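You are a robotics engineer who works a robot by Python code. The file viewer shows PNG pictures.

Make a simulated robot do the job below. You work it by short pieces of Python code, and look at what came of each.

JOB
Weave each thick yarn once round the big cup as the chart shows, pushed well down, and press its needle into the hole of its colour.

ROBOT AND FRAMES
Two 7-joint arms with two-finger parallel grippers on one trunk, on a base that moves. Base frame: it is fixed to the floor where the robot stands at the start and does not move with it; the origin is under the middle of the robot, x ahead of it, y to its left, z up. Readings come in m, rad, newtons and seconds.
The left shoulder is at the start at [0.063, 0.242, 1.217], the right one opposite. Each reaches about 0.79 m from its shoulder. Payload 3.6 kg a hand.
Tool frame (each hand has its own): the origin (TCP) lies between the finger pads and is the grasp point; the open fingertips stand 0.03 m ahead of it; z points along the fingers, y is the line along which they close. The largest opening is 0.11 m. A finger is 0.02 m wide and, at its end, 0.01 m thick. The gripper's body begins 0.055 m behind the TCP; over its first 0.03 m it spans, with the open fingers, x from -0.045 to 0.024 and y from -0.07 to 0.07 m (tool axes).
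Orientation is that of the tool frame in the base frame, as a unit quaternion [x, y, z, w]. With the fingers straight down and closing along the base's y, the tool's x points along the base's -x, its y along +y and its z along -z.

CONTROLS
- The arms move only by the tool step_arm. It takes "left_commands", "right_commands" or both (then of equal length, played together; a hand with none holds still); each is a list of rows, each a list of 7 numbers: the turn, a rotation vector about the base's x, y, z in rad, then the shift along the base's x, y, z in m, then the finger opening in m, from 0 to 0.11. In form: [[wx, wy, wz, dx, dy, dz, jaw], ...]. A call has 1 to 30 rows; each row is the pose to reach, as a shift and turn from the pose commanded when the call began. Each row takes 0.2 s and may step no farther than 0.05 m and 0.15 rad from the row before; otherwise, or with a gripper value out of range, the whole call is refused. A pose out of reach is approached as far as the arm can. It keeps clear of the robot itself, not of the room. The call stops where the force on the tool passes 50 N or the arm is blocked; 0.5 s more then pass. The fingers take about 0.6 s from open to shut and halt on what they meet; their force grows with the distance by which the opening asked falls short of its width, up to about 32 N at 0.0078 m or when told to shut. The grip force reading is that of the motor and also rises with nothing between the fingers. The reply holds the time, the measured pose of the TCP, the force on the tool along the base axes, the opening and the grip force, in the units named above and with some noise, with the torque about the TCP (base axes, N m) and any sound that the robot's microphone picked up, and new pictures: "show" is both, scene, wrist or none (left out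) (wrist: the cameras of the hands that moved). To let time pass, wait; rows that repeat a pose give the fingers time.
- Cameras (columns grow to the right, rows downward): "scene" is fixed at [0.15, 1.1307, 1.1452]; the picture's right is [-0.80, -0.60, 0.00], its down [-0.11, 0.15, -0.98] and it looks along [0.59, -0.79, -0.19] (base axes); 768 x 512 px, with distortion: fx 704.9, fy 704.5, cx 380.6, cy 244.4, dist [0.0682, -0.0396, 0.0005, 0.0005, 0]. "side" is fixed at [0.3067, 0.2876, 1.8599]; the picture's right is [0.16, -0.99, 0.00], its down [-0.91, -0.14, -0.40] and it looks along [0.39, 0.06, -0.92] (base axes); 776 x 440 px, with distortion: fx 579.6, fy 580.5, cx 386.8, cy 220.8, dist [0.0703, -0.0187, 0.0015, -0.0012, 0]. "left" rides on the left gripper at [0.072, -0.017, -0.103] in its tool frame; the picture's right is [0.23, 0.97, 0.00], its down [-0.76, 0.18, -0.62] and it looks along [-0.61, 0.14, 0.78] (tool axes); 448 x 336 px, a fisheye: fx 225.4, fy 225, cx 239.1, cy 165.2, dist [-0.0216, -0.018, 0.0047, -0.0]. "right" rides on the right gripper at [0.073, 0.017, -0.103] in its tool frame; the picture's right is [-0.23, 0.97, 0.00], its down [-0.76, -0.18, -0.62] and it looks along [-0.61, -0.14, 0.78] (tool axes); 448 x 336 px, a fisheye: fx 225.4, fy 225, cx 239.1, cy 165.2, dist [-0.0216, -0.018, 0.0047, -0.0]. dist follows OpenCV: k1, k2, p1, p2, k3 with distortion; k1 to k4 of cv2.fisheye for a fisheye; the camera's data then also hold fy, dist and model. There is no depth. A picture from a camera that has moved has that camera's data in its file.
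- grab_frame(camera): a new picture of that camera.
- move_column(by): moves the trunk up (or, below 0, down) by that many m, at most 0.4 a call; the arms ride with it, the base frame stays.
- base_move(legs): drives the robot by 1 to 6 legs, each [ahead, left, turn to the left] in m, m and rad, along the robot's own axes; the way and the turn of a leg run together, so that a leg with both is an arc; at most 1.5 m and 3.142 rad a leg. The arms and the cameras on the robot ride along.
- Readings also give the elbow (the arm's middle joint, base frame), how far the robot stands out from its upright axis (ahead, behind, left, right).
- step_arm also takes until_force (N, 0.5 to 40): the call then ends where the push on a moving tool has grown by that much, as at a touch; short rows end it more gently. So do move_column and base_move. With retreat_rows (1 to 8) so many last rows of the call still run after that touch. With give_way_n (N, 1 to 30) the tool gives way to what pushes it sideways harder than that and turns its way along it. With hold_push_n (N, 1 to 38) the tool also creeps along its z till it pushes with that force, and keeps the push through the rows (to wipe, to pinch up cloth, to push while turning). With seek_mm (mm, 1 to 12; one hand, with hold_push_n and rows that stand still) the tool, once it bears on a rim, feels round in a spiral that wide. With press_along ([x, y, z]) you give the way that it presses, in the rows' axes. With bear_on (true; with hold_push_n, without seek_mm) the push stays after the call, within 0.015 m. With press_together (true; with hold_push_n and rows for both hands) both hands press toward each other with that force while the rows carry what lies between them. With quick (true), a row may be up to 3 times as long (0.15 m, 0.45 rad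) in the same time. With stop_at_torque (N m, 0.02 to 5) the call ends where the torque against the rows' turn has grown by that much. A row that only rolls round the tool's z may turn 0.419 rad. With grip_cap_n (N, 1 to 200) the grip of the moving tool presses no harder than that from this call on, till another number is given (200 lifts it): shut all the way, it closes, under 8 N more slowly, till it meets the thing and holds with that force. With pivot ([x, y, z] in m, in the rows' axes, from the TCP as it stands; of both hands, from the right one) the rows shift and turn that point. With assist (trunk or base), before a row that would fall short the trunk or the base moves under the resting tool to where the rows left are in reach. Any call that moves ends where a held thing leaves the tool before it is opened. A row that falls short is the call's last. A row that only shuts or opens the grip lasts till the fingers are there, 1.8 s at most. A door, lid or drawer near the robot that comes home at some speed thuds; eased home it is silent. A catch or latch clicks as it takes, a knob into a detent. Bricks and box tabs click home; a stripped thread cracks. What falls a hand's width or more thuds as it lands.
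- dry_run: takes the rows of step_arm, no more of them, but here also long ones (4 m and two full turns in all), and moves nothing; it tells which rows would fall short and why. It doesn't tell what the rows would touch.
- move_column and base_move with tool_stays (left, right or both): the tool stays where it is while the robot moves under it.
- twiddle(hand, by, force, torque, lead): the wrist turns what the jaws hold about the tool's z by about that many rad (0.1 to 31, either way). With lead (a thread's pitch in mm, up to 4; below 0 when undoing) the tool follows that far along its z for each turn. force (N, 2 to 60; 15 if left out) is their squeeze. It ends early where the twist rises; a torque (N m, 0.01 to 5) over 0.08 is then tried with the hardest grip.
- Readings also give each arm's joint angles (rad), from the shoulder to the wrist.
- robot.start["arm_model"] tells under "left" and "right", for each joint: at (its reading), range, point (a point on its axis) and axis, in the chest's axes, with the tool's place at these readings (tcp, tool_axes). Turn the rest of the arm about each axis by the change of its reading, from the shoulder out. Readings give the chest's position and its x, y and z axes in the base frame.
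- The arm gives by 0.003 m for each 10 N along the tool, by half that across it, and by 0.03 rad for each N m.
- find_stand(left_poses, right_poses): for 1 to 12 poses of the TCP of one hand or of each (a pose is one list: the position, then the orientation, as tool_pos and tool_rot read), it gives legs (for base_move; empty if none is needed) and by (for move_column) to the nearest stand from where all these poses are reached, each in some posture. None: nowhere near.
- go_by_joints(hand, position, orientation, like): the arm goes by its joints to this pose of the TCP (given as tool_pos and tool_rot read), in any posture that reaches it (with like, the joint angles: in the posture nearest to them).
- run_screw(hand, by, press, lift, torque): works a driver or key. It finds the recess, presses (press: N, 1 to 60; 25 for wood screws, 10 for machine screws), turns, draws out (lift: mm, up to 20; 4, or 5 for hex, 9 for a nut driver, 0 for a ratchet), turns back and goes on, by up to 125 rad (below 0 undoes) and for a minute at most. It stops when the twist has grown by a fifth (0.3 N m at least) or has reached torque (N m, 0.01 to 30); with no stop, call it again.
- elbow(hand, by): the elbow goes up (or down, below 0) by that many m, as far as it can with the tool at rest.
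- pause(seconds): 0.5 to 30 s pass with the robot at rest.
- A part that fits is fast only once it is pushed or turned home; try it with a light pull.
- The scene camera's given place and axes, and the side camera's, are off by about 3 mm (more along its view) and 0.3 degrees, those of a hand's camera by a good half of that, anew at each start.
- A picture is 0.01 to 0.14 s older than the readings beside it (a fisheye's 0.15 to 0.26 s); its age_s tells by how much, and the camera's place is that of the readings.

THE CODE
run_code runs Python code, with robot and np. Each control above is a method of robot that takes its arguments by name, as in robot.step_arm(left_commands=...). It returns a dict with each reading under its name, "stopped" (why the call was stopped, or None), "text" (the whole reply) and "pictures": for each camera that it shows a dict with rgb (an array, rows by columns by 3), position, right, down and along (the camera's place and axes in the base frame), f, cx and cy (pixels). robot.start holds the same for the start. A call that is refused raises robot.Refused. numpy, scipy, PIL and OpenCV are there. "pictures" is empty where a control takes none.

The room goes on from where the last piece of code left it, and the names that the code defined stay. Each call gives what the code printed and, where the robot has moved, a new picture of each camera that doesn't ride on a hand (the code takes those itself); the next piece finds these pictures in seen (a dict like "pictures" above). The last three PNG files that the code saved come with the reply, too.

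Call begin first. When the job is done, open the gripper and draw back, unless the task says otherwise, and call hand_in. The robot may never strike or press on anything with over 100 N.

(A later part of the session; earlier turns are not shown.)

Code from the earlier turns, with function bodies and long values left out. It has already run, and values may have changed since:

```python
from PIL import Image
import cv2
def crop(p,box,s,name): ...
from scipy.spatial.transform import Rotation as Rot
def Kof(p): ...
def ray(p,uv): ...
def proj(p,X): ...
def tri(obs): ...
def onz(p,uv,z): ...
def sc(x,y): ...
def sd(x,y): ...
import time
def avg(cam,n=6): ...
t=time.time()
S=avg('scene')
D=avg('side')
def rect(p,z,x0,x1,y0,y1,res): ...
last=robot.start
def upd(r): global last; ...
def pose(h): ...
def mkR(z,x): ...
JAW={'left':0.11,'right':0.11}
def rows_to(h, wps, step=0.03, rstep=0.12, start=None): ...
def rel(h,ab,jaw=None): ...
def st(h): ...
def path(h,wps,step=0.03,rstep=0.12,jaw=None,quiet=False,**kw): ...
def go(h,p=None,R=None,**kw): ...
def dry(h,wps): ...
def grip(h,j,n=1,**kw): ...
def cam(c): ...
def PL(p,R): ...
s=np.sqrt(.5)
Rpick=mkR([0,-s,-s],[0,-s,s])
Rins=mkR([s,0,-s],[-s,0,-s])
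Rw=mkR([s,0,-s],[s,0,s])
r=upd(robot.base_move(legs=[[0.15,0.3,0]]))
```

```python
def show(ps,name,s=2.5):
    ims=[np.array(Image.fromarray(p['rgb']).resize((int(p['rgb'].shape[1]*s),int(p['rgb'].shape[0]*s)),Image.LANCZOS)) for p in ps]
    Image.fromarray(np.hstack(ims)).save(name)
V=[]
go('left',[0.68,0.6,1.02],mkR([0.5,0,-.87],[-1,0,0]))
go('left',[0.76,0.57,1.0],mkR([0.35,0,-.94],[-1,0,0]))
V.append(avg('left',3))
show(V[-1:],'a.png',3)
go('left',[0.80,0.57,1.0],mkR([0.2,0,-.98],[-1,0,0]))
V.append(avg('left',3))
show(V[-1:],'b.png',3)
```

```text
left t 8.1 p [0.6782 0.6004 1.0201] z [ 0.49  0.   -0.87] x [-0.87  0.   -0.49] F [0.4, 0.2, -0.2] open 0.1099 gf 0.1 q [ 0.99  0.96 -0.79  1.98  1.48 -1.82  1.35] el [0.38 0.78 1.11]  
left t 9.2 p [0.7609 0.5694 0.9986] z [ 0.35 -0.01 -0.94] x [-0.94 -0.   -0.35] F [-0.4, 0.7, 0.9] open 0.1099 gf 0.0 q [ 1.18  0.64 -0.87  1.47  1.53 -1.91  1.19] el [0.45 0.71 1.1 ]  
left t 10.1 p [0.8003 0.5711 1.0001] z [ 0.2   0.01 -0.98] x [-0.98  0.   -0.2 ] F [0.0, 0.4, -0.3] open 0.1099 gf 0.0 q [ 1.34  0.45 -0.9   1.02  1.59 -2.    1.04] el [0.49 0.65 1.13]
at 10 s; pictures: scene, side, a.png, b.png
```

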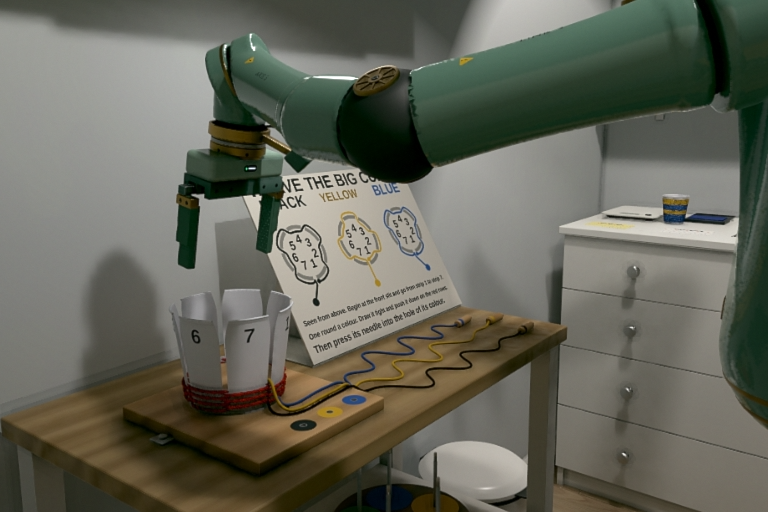

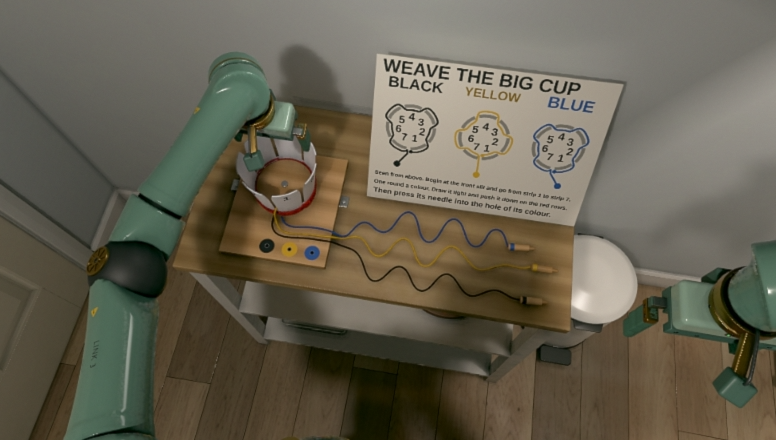

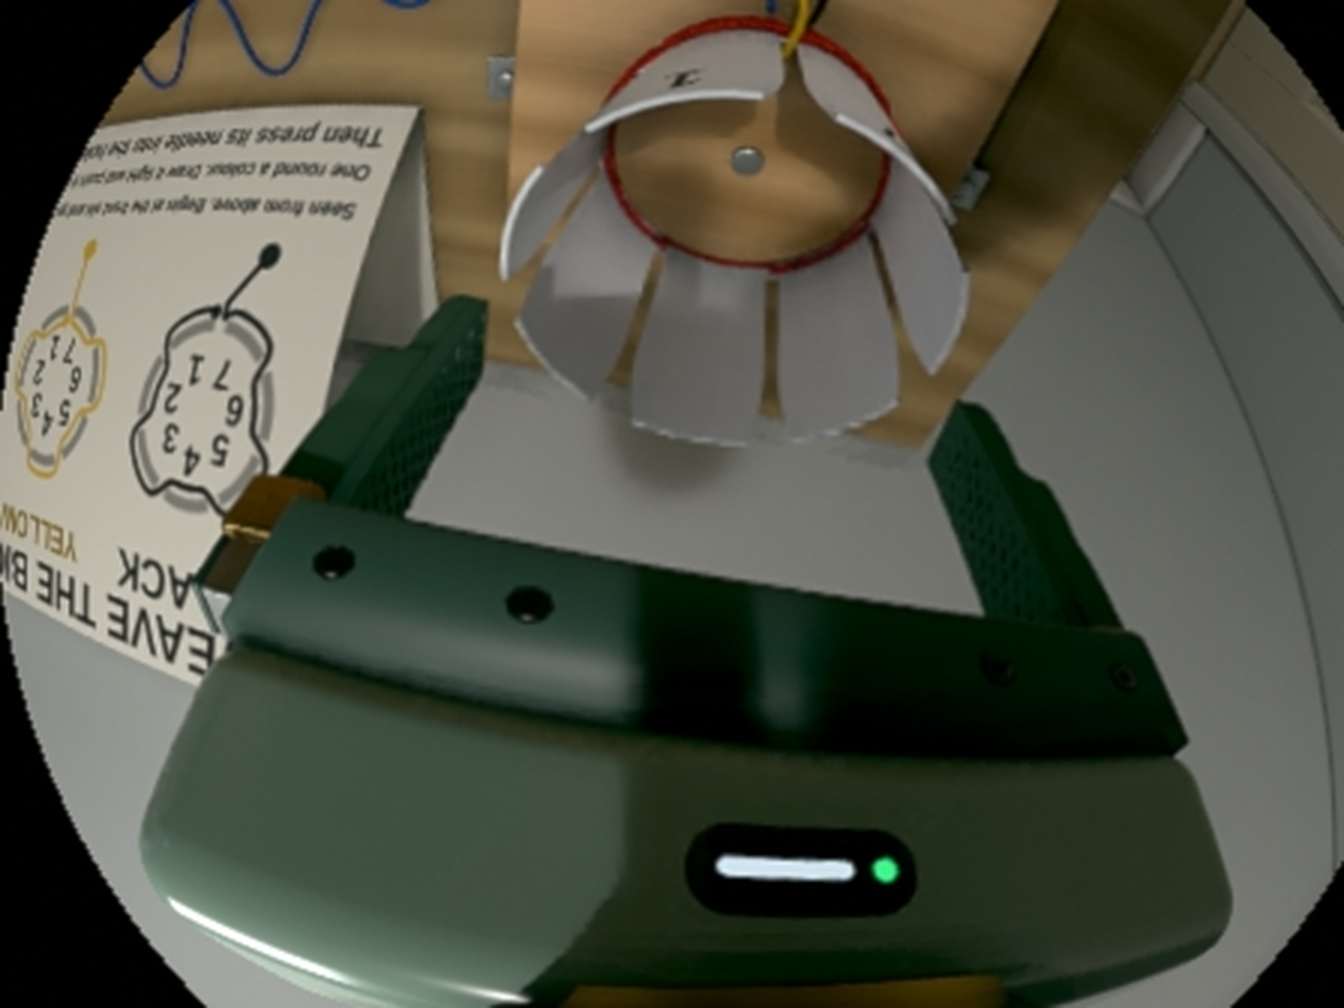

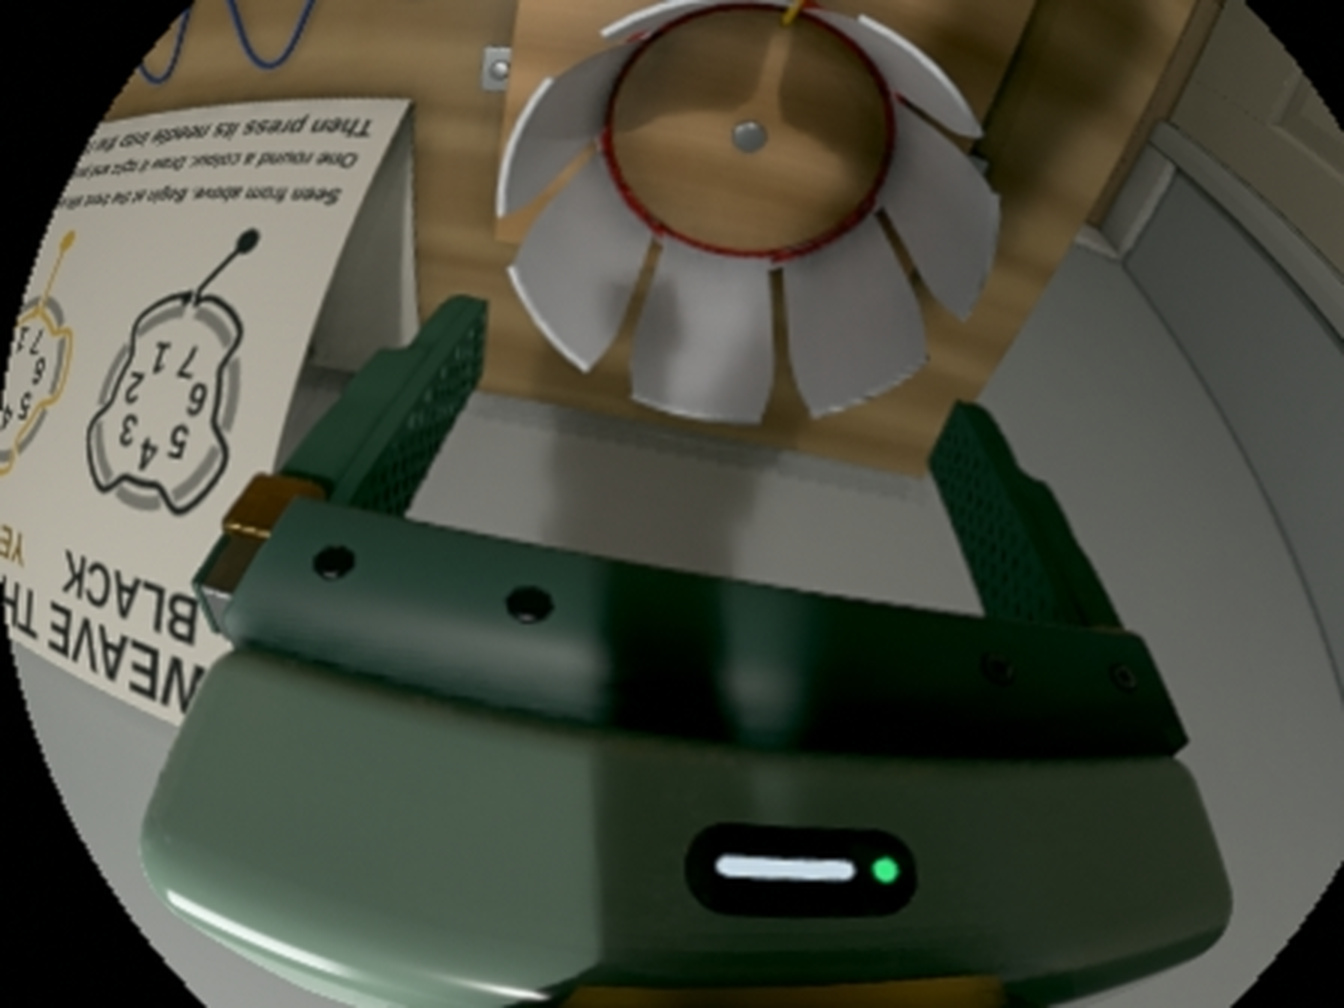

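```python
go('left',[0.68,0.57,0.97],mkR([0.5,0,-.87],[-1,0,0]))
go('left',[0.685,0.56,0.87],mkR([0.55,0,-.83],[-1,0,0]),step=0.02)
V.append(avg('left',4))
show(V[-1:],'a.png',3)
go('left',[0.66,0.54,0.87],mkR([0.2,0,-.98],[-1,0,0]),step=0.02)
V.append(avg('left',4))
show(V[-1:],'b.png',3)
```

```text
left t 12.2 p [0.6799 0.5691 0.9713] z [ 0.5   0.   -0.87] x [-0.87 -0.   -0.5 ] F [1.2, 0.9, -0.6] open 0.1099 gf 0.1 q [ 0.93  0.88 -0.86  1.97  1.32 -1.76  1.4 ] el [0.38 0.77 1.08]  
left t 13.9 p [0.6845 0.5605 0.8691] z [ 0.55 -0.01 -0.83] x [-0.83  0.   -0.55] F [-0.3, -0.1, -0.3] open 0.1099 gf 0.0 q [ 0.73  0.81 -0.91  1.83  0.92 -1.41  1.27] el [0.36 0.75 1.03]  
left t 15.1 p [0.6599 0.5393 0.8704] z [ 0.2   0.   -0.98] x [-0.98  0.01 -0.2 ] F [-0.6, -0.3, 0.0] open 0.1099 gf 0.0 q [ 0.89  0.71 -0.96  1.7   1.44 -1.84  1.36] el [0.4  0.73 1.05]
at 15 s; pictures: scene, side, a.png, b.png
```

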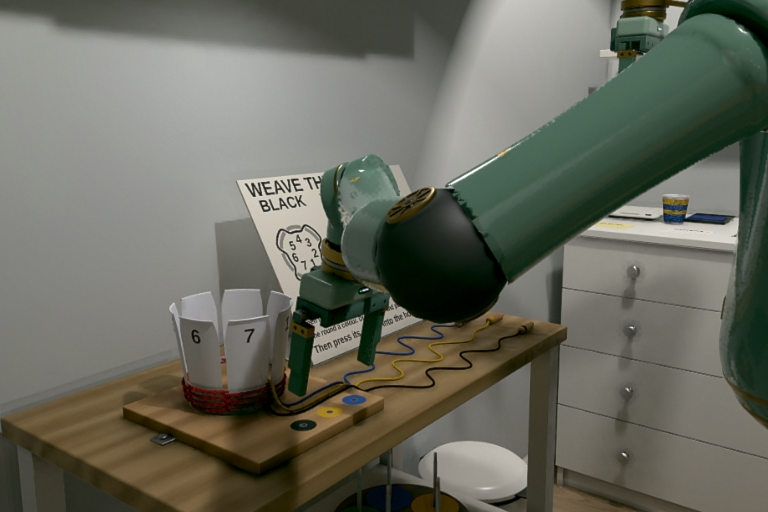

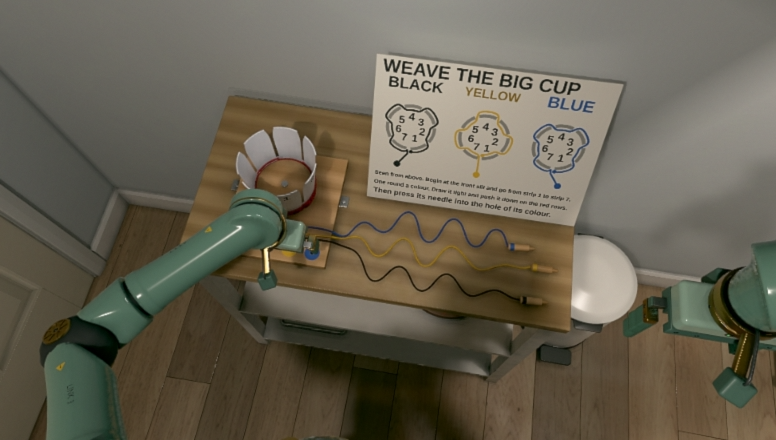

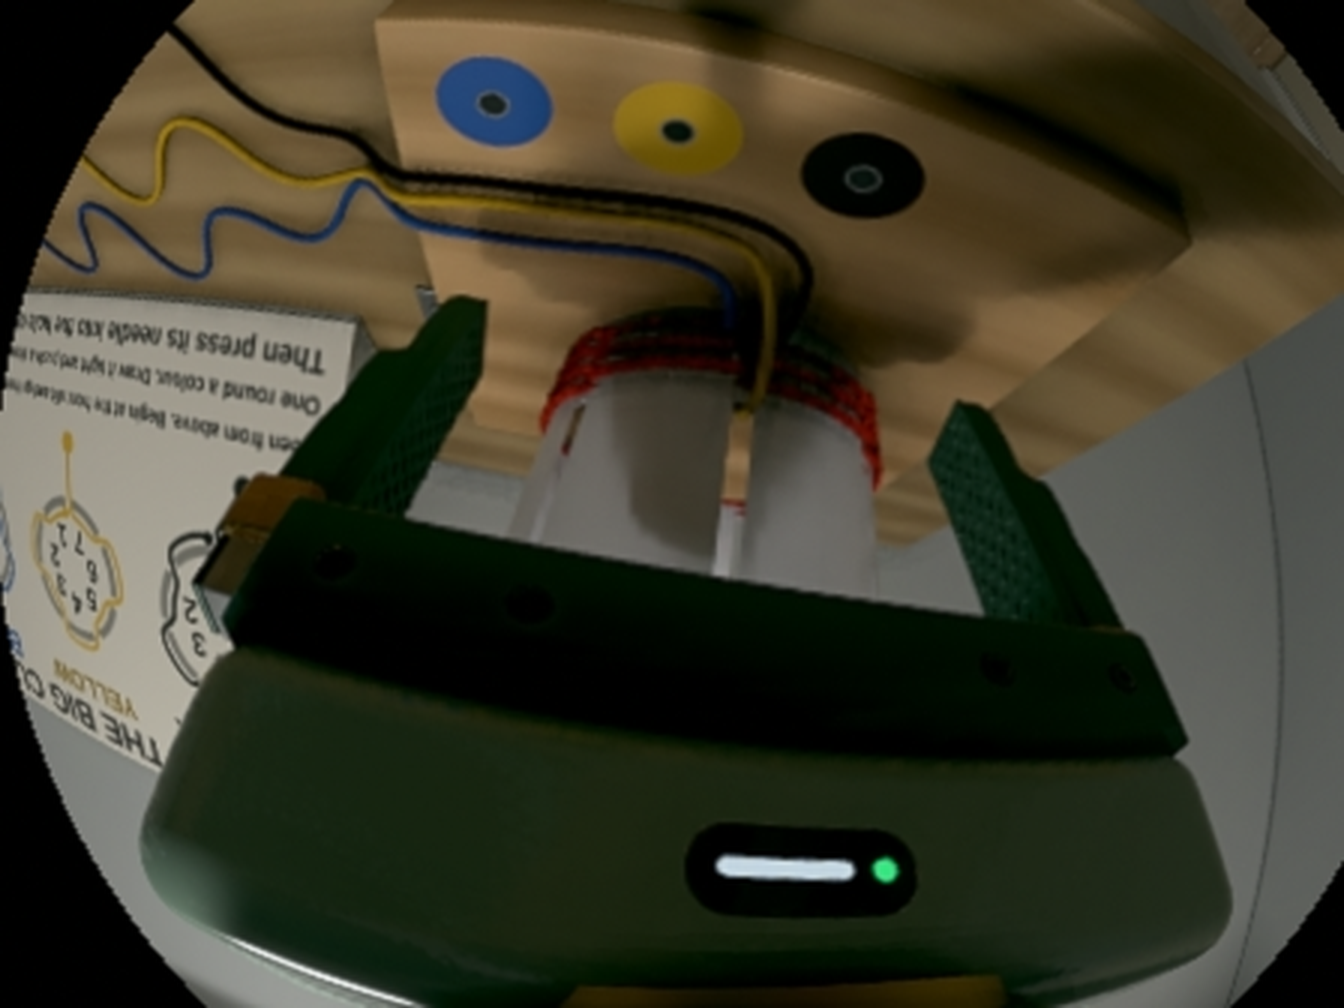

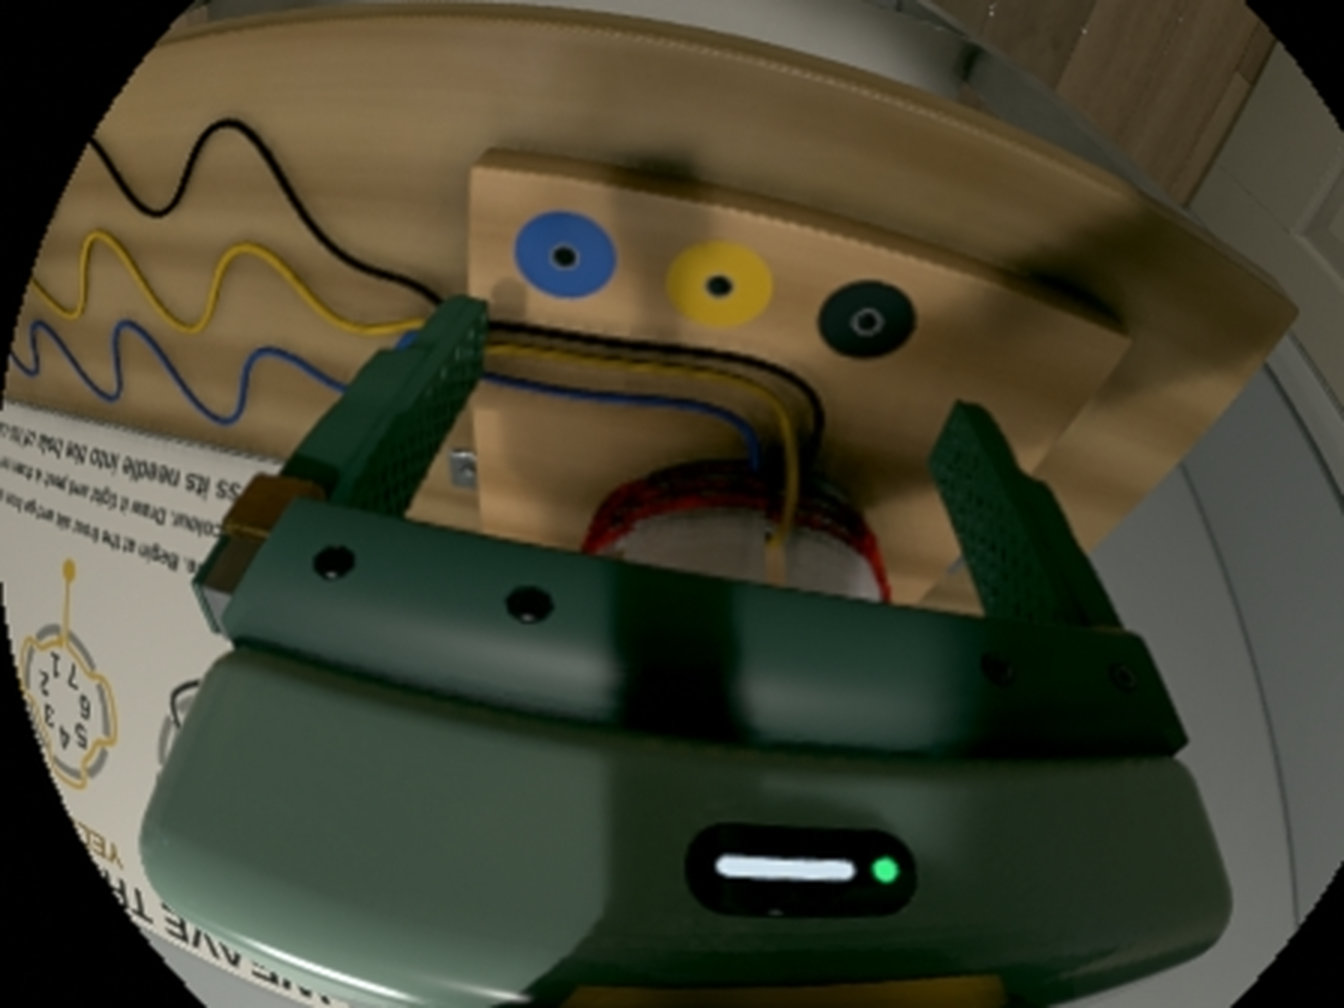

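```python
def w3(x,y): return ((x+0.5)/3-0.5,(y+0.5)/3-0.5)
H={}
for n,a,b,c,d in [('black',(773,621),(335,678),(863,178),(867,320)),('yellow',(879,568),(447,696),(678,131),(719,286)),('blue',(977,519),(561,713),(492,103),(564,257))]:
    print(n,tri([(V[2],w3(*c)),(V[3],w3(*d))]),tri([(S,sc(*a)),(D,sd(*b)),(V[2],w3(*c)),(V[3],w3(*d))]))
    H[n]=tri([(S,sc(*a)),(D,sd(*b)),(V[2],w3(*c)),(V[3],w3(*d))])[0]
print('screw',tri([(V[0],w3(747,160)),(V[1],w3(749,136)),(D,sd(423,369))]))
cs={'1L':[(V[0],w3(762,96)),(S,sc(680,168)),(D,sd(360,433))],
'1R':[(V[0],w3(588,128)),(V[1],w3(603,34)),(D,sd(487,402))],
'2L':[(V[0],w3(540,168)),(V[1],w3(550,81)),(D,sd(527,370))],
'2R':[(V[0],w3(505,278)),(V[1],w3(502,216)),(D,sd(580,268))],
'3L':[(V[0],w3(518,321)),(V[1],w3(511,268)),(D,sd(579,222))],
'3R':[(V[0],w3(588,398)),(V[1],w3(586,370)),(D,sd(527,130))],
'4L':[(V[0],w3(633,423)),(V[1],w3(633,398)),(D,sd(484,102))],
'4R':[(V[0],w3(748,444)),(V[1],w3(762,420)),(D,sd(368,88))],
'5L':[(V[0],w3(792,440)),(V[1],w3(813,415)),(D,sd(318,100))],
'5R':[(V[0],w3(897,403)),(V[1],w3(928,358)),(D,sd(222,168))],
'6L':[(V[0],w3(933,372)),(V[1],w3(964,318)),(D,sd(195,211)),(S,sc(277,186))],
'6R':[(V[0],w3(967,272)),(V[1],w3(998,195)),(D,sd(188,320)),(S,sc(408,204))],
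'7L':[(V[0],w3(953,222)),(V[1],w3(979,135)),(D,sd(212,360)),(S,sc(474,205))],
'7R':[(V[0],w3(838,118)),(V[1],w3(860,17)),(D,sd(308,424)),(S,sc(634,183))]}
pts=[]
for k,o in cs.items():
    X,e=tri(o);pts.append(X);print(k,X,e)
pts=np.array(pts);c=pts.mean(0);print(c,np.hypot(*(pts-c)[:,:2].T),np.degrees(np.arctan2(pts[:,1]-c[1],pts[:,0]-c[0]))%360)
def cropg(p,box,s,name,g=0.6):
    q=dict(p);q['rgb']=(255*(p['rgb']/255.)**g).astype(np.uint8);crop(q,box,s,name)
cropg(V[2],(200,70,300,170),10,'a.png',0.5)
cropg(V[3],(210,120,310,200),10,'b.png',0.5)
```

```text
black (array([0.6672, 0.5812, 0.7988]), [2.0, 1.5]) (array([0.6728, 0.5836, 0.7936]), [0.8, 1.5, 1.1, 3.2])
yellow (array([0.6706, 0.5383, 0.7941]), [1.8, 1.5]) (array([0.6723, 0.5386, 0.7937]), [0.7, 1.5, 1.1, 2.8])
blue (array([0.6711, 0.4931, 0.7928]), [1.3, 1.1]) (array([0.672 , 0.4934, 0.7937]), [0.8, 1.6, 1.1, 2.5])
screw (array([0.7973, 0.5732, 0.8243]), [1.1, 0.6, 0.9])
1L [0.7259 0.5642 0.9141] [0.6, 1.2, 1.0]
1R [0.7465 0.5231 0.9124] [1.2, 0.6, 0.7]
2L [0.7615 0.5112 0.9128] [1.3, 0.6, 0.6]
2R [0.8066 0.5007 0.9118] [1.1, 0.7, 0.7]
3L [0.8252 0.5049 0.9121] [0.7, 1.0, 0.8]
3R [0.8624 0.5324 0.9109] [1.1, 0.6, 0.8]
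4L [0.8714 0.5508 0.9117] [0.6, 1.0, 0.8]
4R [0.8722 0.5973 0.9096] [0.5, 1.1, 0.3]
5L [0.8638 0.614  0.9102] [1.0, 0.7, 0.5]
5R [0.8277 0.6429 0.9109] [0.6, 1.4, 0.6]
6L [0.8054 0.6458 0.9142] [0.6, 0.6, 1.1, 1.5]
6R [0.7609 0.6363 0.9147] [0.9, 1.4, 0.9, 1.9]
7L [0.7465 0.6244 0.9139] [0.7, 0.8, 0.8, 1.3]
7R [0.7261 0.5834 0.9144] [0.3, 0.6, 1.1, 1.8]
[0.8002 0.5737 0.9124] [0.0748 0.0738 0.0735 0.0732 0.0732 0.0747 0.0748 0.0759 0.0754 0.0745 0.0724 0.0739 0.0738 0.0747] [187.3018 223.2918 238.2578 275.0405 290.0195 326.4536 342.1786  18.1928  32.3738  68.2867  85.8138 122.0736 136.6148 172.4959]
at 15 s; pictures: a.png, b.png
```

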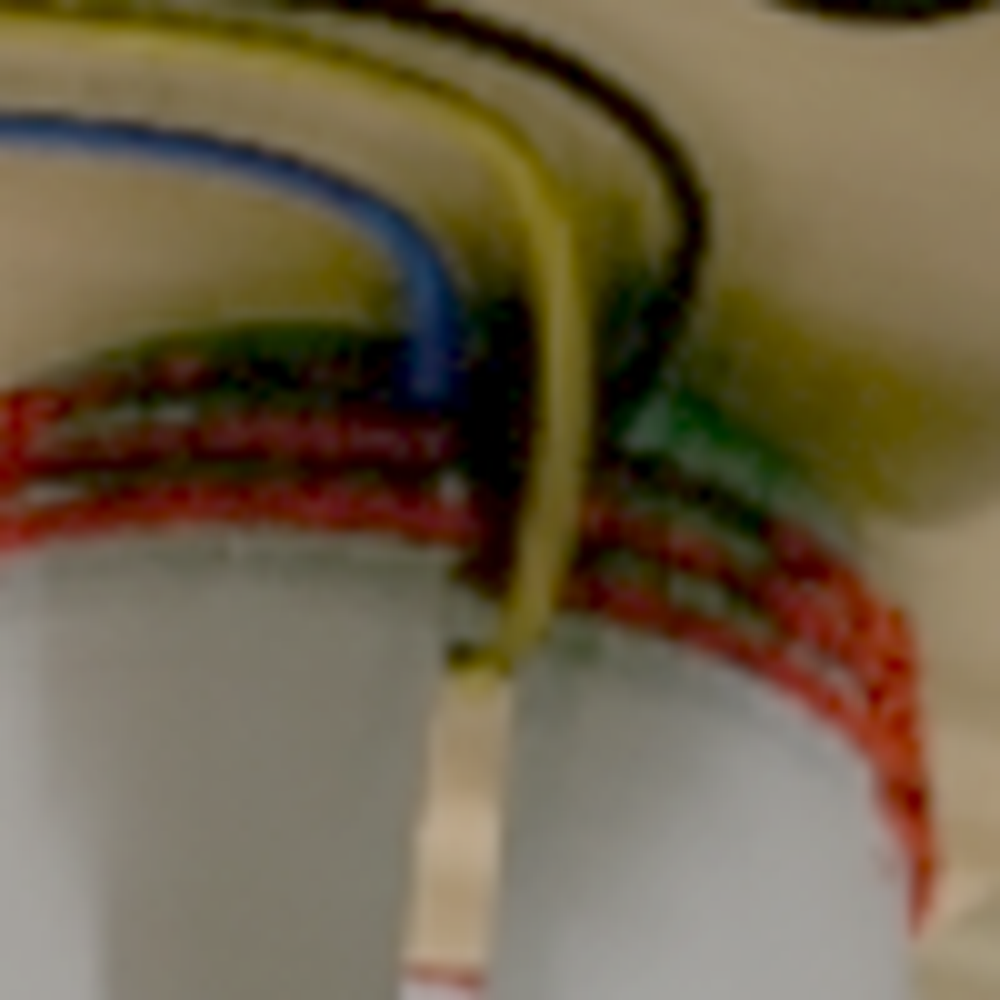

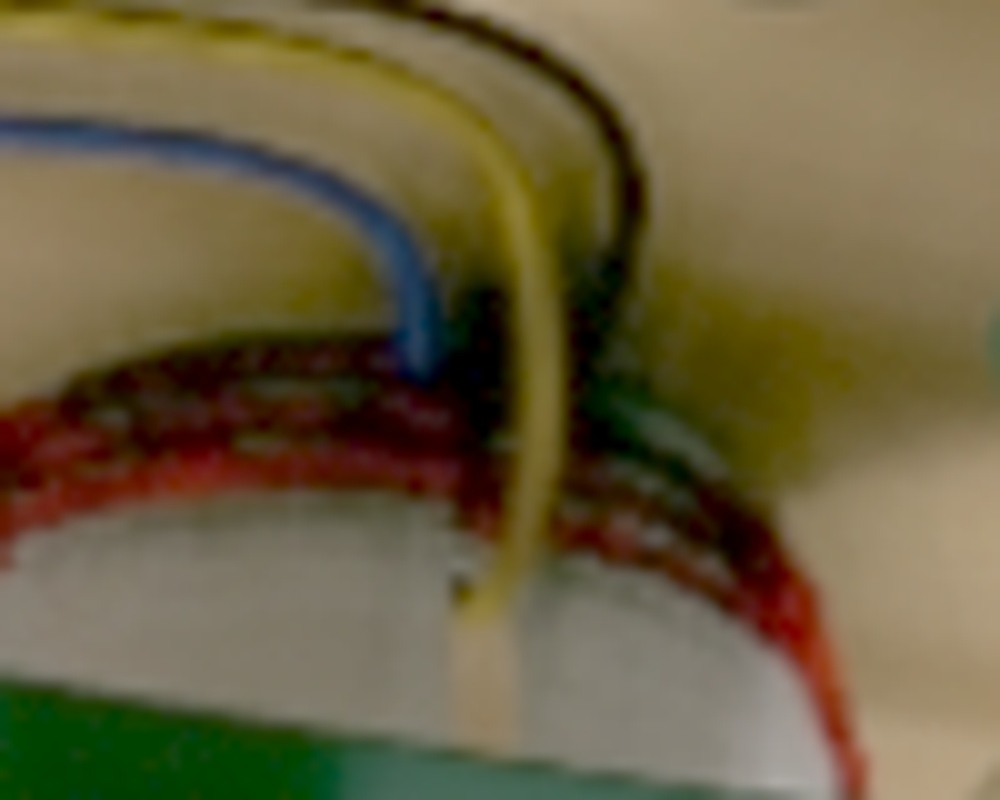

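```python
C=np.array([0.7995,0.5735]); ZT=0.913; ZR=0.824
go('left',[0.62,0.54,1.02],mkR([0.5,0,-.87],[-1,0,0]))
AM=robot.start['arm_model']
def fk(h,q,chest=None,all=False):
    m=AM[h]; R=np.eye(3); t=np.zeros(3); pts=[]
    for i in range(7):
        a=np.array(m['axis'][i]);a=a/np.linalg.norm(a);p=np.array(m['point'][i])
        pts.append(R@p+t)
        Ri=Rot.from_rotvec(a*(q[i]-m['at'][i])).as_matrix()
        t=R@(p-Ri@p)+t; R=R@Ri
    P=R@np.array(m['tcp'])+t; Rt=R@np.array(m['tool_axes']).T
    cp,ca=chest or (np.array(last['chest position']),np.array(last['chest axes']))
    if all: return np.array([cp+ca.T@x for x in pts+[P]])
    return cp+ca.T@P, Rot.from_matrix(ca.T@Rt)
for h in ['left','right']:
    p,R=fk(h,last[h+'_joint angles']);print(p,pose(h)[0],(R*pose(h)[1].inv()).magnitude())
print(fk('left',last['left_joint angles'],all=True))
from scipy.optimize import least_squares
def ik(h,p,R,q0,chest=None,w=0.02):
    rg=np.array(AM[h]['range']);lo=rg[:,0]+0.05;hi=rg[:,1]-0.05
    q0=np.clip(q0,lo+1e-3,hi-1e-3)
    def f(q):
        P,Q=fk(h,q,chest);return np.r_[(P-p)*10,(Q*R.inv()).as_rotvec()*2,(q-q0)*w]
    r=least_squares(f,q0,bounds=(lo,hi));return r.x,np.linalg.norm(r.fun[:6])
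for q0 in [[0.93,0.88,-0.86,1.97,1.32,-1.76,1.4],[0.93,0.88,-0.86,1.97,-1.32,1.76,-1.4]]:
    q,e=ik('right',np.array([0.55,-0.2,1.05]),mkR([0.5,0,-.87],[-1,0,0]),np.array(q0));print(q,e,fk('right',q,all=True)[[3,5]])
for p in [[0.648,0.09,0.81],[0.755,0.12,0.81]]:
  for q0 in [[0.93,0.88,-0.86,1.97,1.32,-1.76,-1.4],[0.93,0.88,-0.86,1.97,-1.32,1.76,-1.4]]:
    q,e=ik('left',np.array(p),Rpick,np.array(q0));print(q,e,fk('left',q,all=True)[[3,5]].ravel())
```

```text
left t 16.9 p [0.6184 0.5426 1.0223] z [ 0.5  -0.   -0.87] x [-0.87 -0.01 -0.5 ] F [-0.3, -0.3, -0.3] open 0.1099 gf 0.0 q [ 1.01  0.95 -0.89  2.25  1.52 -2.    1.71] el [0.38 0.78 1.11]  
[0.6175 0.541  1.0233] [0.6184 0.5426 1.0223] 0.0011532444705366844
[ 0.5161 -0.0363  1.1808] [ 0.5175 -0.0364  1.1815] 0.001988975789559617
[[0.2121 0.4726 1.2182]
 [0.2121 0.5407 1.2183]
 [0.2547 0.6166 1.1839]
 [0.3802 0.7805 1.1067]
 [0.4438 0.7111 1.1283]
 [0.5227 0.542  1.1879]
 [0.5501 0.5417 1.1403]
 [0.6175 0.541  1.0233]]
[ 0.1059  0.8697  0.5984  2.0829  1.8354 -2.2599  0.8736] 0.0005765547363095462 [[ 0.2335 -0.1917  1.029 ]
 [ 0.4554 -0.1999  1.2147]]
[ 0.47    2.0075 -0.6884  2.0844 -1.7275  0.7205 -2.952 ] 0.005042948141002546 [[ 0.1937 -0.2334  1.3339]
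 [ 0.4553 -0.1994  1.2146]]
[ 1.1731 -0.3514 -1.766   0.4248 -1.1421  0.7526 -1.4495] 0.04527774715759871 [0.4552 0.4064 1.0731 0.6432 0.2271 0.9455]
[ 1.1137 -0.3514 -1.5125  0.417  -1.4647  0.8197 -1.4291] 0.04295259477814927 [0.4501 0.406  1.0652 0.6434 0.2269 0.9456]
[ 1.2187 -0.3514 -1.7473  0.2225 -1.0142  0.7843 -1.6412] 0.5656651568420639 [0.4618 0.4063 1.0848 0.6886 0.2749 0.9621]
[ 1.1885 -0.3514 -1.4895  0.2201 -1.3125  0.8153 -1.6226] 0.5655593929938388 [0.4612 0.406  1.084  0.6886 0.2748 0.9622]
at 17 s; pictures: scene, side
```

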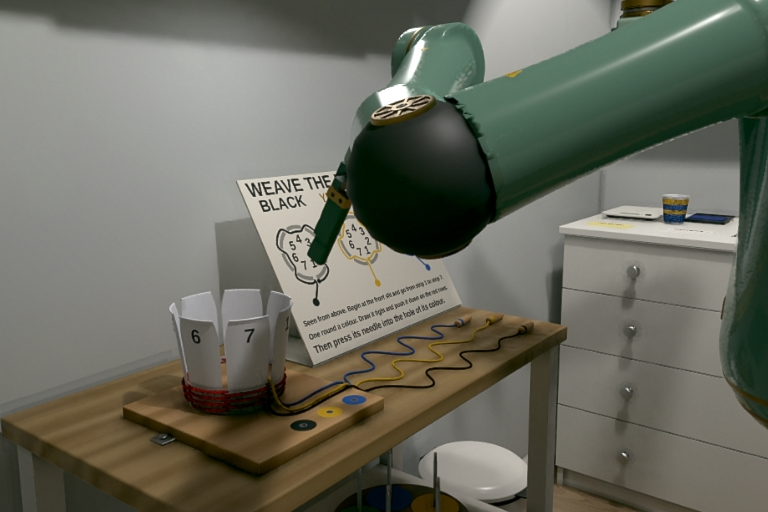

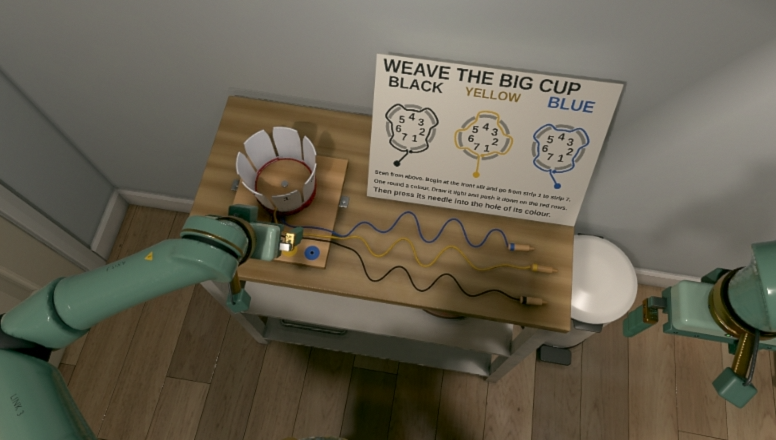

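```python
r=upd(robot.base_move(legs=[[0.04,-0.22,0]]));print(r['robot x, y, heading'],r['stopped'])
st('left')
dry('left',[([0.65,0.14,0.95],Rpick),([0.648,0.09,0.81],Rpick)])
dry('left',[([0.65,0.2,1.0],mkR([0,0,-1],[0,-1,0])),([0.65,0.14,0.95],Rpick),([0.755,0.12,0.81],Rpick)])
```

```text
[0.1919, 0.0849, -0.002] None
left t 18.9 p [0.6601 0.3242 1.0225] z [ 0.5  -0.   -0.87] x [-0.87 -0.   -0.5 ] F [0.0, -0.1, -0.3] open 0.1099 gf 0.0 q [ 1.02  0.94 -0.9   2.25  1.53 -2.    1.72] el [0.42 0.56 1.11]  
7 every row is in reach
9 every row is in reach
at 19 s; pictures: scene, side
```

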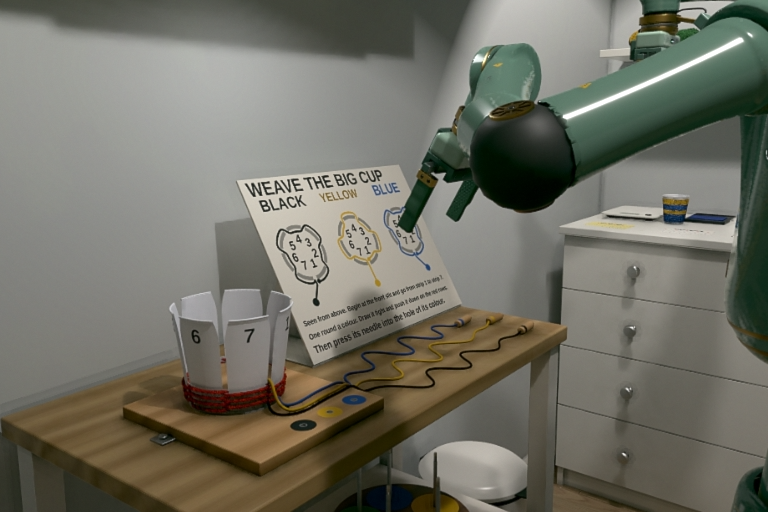

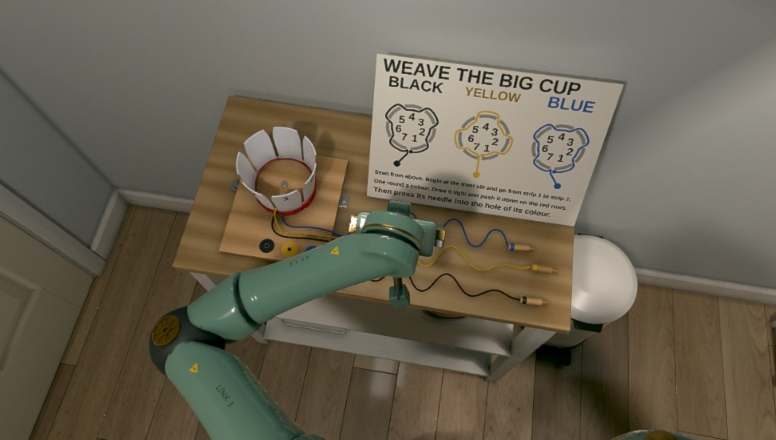

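```python
path('left',[([0.64,0.2,1.0],mkR([0,0,-1],[0,-1,0])),([0.65,0.09,0.90],mkR([0,-0.3,-.95],[0,-1,0]))],jaw=0.05)
N1=avg('left',3)
go('left',[0.648,0.105,0.84],Rpick,step=0.02)
N2=avg('left',3)
show([N1],'a.png',3);show([N2],'b.png',3)
```

```text
left t 23.4 p [0.6491 0.0908 0.9008] z [-0.   -0.3  -0.95] x [-0.   -0.95  0.3 ] F [0.5, 0.1, -0.2] open 0.0504 gf 0.0 q [ 1.87  0.19 -2.28  1.63  2.08 -0.71  2.96] el [0.56 0.36 1.26]  
left t 25.4 p [0.6473 0.1021 0.8388] z [-0.   -0.71 -0.71] x [ 0.   -0.71  0.71] F [0.7, -0.2, 0.8] open 0.0504 gf 0.0 q [ 1.36  0.51 -1.9   1.52  2.15 -0.52  2.26] el [0.52 0.45 1.12]
at 25 s; pictures: scene, side, a.png, b.png
```

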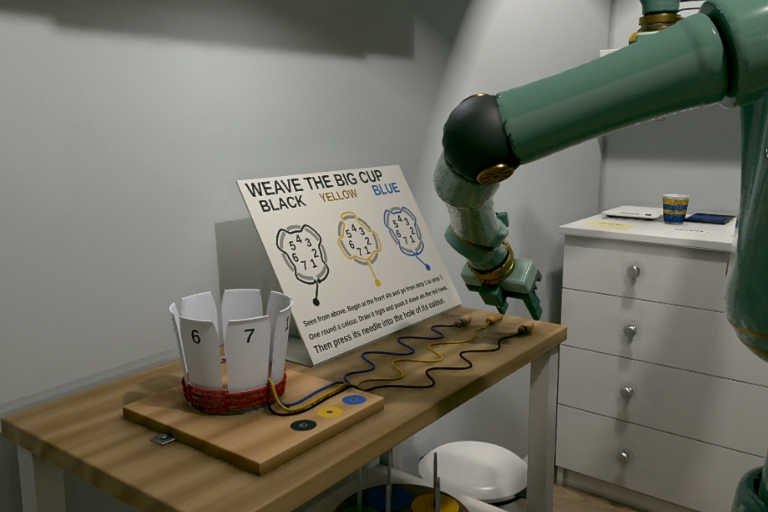

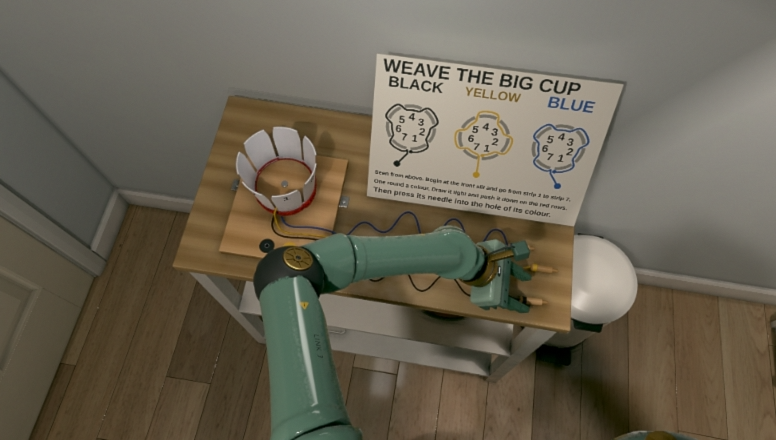

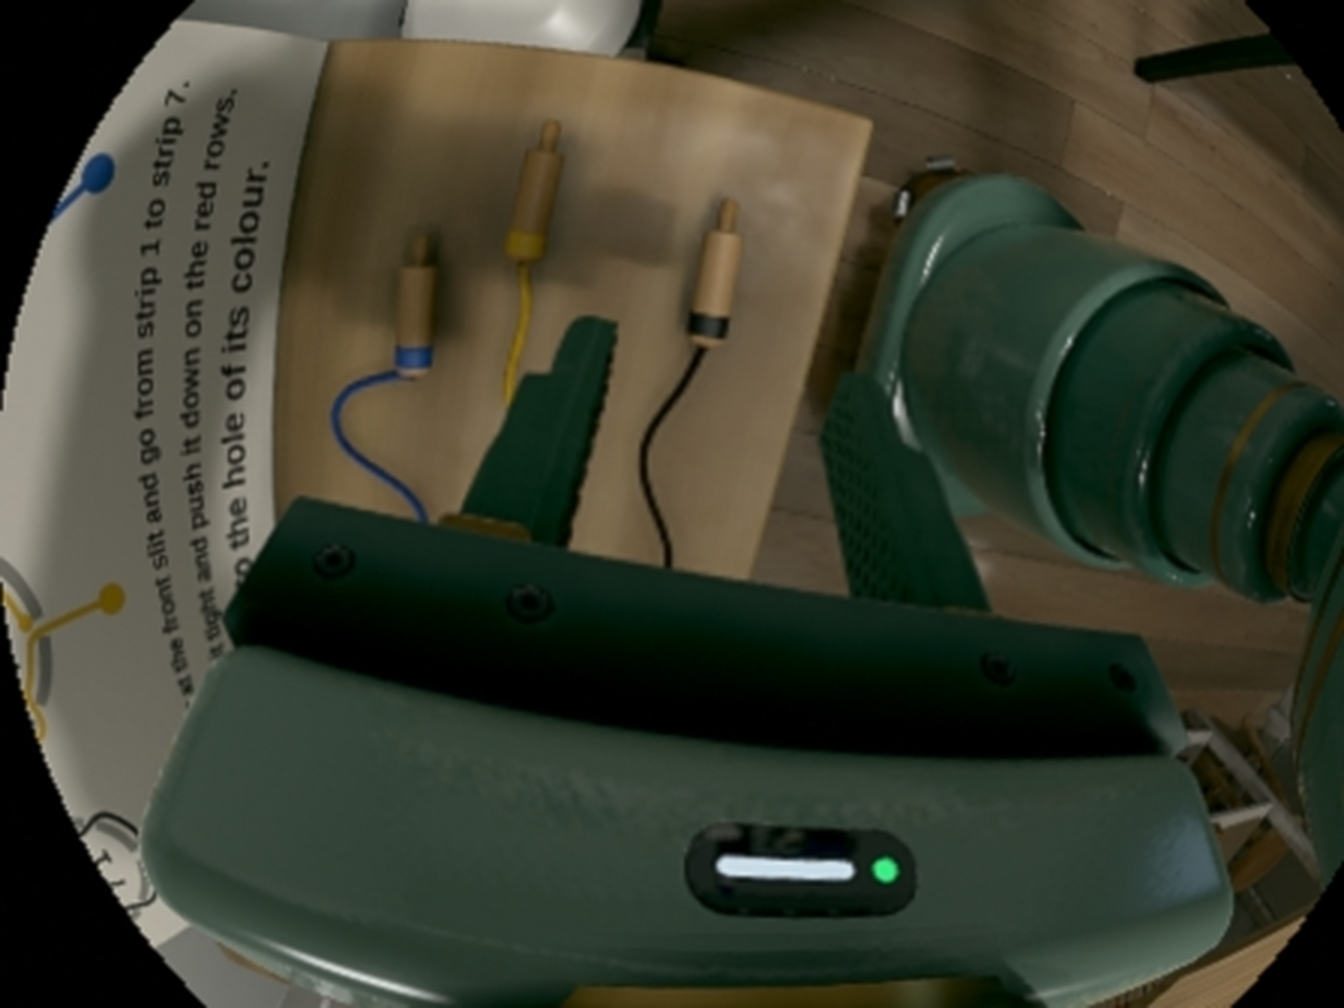

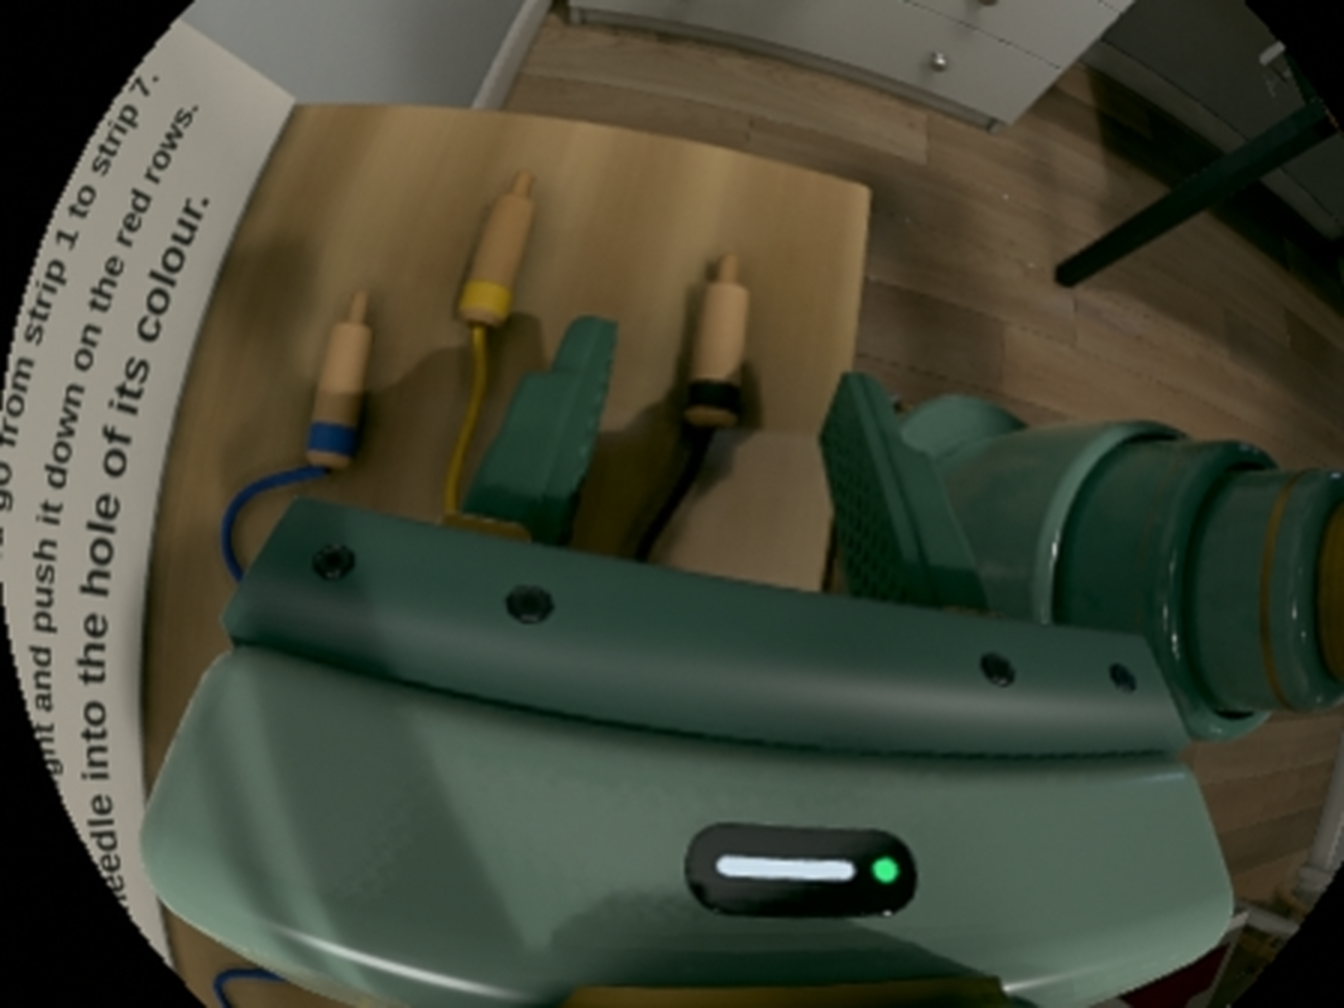

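```python
def d8(x,y): return (470+(x+.5)/8-.5,215+(y+.5)/8-.5)
ND={}
for n,t1,t2,t3,r1,r2,r3 in [('black',(731,198),(730,255),(623,703),(705,343),(712,417),(403,679)),('yellow',(553,121),(527,171),(707,449),(524,259),(480,320),(488,418)),('blue',(421,230),(361,291),(519,269),(412,374),(327,462),(303,254))]:
    T=tri([(N1,w3(*t1)),(N2,w3(*t2)),(D,d8(*t3))]);Rr=tri([(N1,w3(*r1)),(N2,w3(*r2)),(D,d8(*r3))])
    print(n,T,Rr,np.linalg.norm(T[0]-Rr[0]))
    print('  z.781',onz(N1,w3(*t1),.781),onz(N2,w3(*t2),.781),onz(D,d8(*t3),.781),'|',onz(N1,w3(*r1),.781),onz(N2,w3(*r2),.781),onz(D,d8(*r3),.781))
print(np.linalg.norm(onz(N1,w3(698,280),.781)-onz(N1,w3(736,286),.781)), onz(N1,w3(723,234),.781))
```

```text
black (array([0.6482, 0.0337, 0.7887]), [0.9, 0.4, 0.5]) (array([0.6457, 0.0842, 0.7901]), [0.2, 2.4, 1.1]) 0.05059086089067498
  z.781 [0.6471 0.0323 0.781 ] [0.6477 0.0295 0.781 ] [0.6508 0.0328 0.781 ] | [0.6448 0.0854 0.781 ] [0.6448 0.0801 0.781 ] [0.6482 0.0845 0.781 ]
yellow (array([0.7128, 0.0178, 0.7906]), [0.8, 0.7, 0.6]) (array([0.7133, 0.0676, 0.7884]), [1.3, 1.4, 1.3]) 0.04989744550602196
  z.781 [0.7142 0.0157 0.781 ] [0.7148 0.0123 0.781 ] [0.7177 0.0156 0.781 ] | [0.7142 0.067  0.781 ] [0.715  0.0641 0.781 ] [0.7171 0.0683 0.781 ]
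blue (array([0.7554, 0.0616, 0.7823]), [0.7, 1.5, 1.1]) (array([0.7509, 0.1143, 0.783 ]), [0.6, 2.8, 1.1]) 0.05285639916832486
  z.781 [0.7553 0.0611 0.781 ] [0.7553 0.06   0.781 ] [0.7573 0.063  0.781 ] | [0.7511 0.1153 0.781 ] [0.7514 0.1118 0.781 ] [0.7528 0.1158 0.781 ]
0.01354554717340714 [0.647  0.0456 0.781 ]
at 25 s; pictures: none, as the robot has not moved
```

```python
B=np.radians(35)
def pickR(d):
    d=np.array([d[0],d[1],0.]);d/=np.linalg.norm(d)
    return mkR(d*np.sin(B)+[0,0,-np.cos(B)],d*np.cos(B)+[0,0,np.sin(B)]),d
Rp,d=pickR([0.0025,-0.052])
rear=np.array([0.6455,0.084,0])
tp=rear+d*(0.014-0.009)
go('left',[tp[0],tp[1],0.825],Rp,step=0.015,jaw=0.036)
go('left',[tp[0],tp[1],0.795],Rp,step=0.002,until_force=3)
N3=avg('left',2);show([N3],'a.png',3)
```

```text
left t 26.3 p [0.6453 0.0814 0.8241] z [ 0.03 -0.58 -0.82] x [ 0.04 -0.82  0.58] F [0.5, -0.2, 0.6] open 0.0365 gf 0.0 q [ 1.58  0.3  -2.22  1.53  1.96 -0.36  2.66] el [0.55 0.4  1.17]  
left t 28.6 p [0.6467 0.0797 0.809 ] z [ 0.03 -0.57 -0.82] x [ 0.04 -0.82  0.57] F [-0.1, -0.1, 2.5] open 0.0367 gf 0.6 q [ 1.54  0.29 -2.21  1.49  1.96 -0.36  2.63] el [0.55 0.39 1.15] STOP stopped in row 9 (left hand): the force on the tool changed by as much as was asked; the commanded pose now lies on the row's line, as far along as the tool got
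at 29 s; pictures: scene, side, a.png
```

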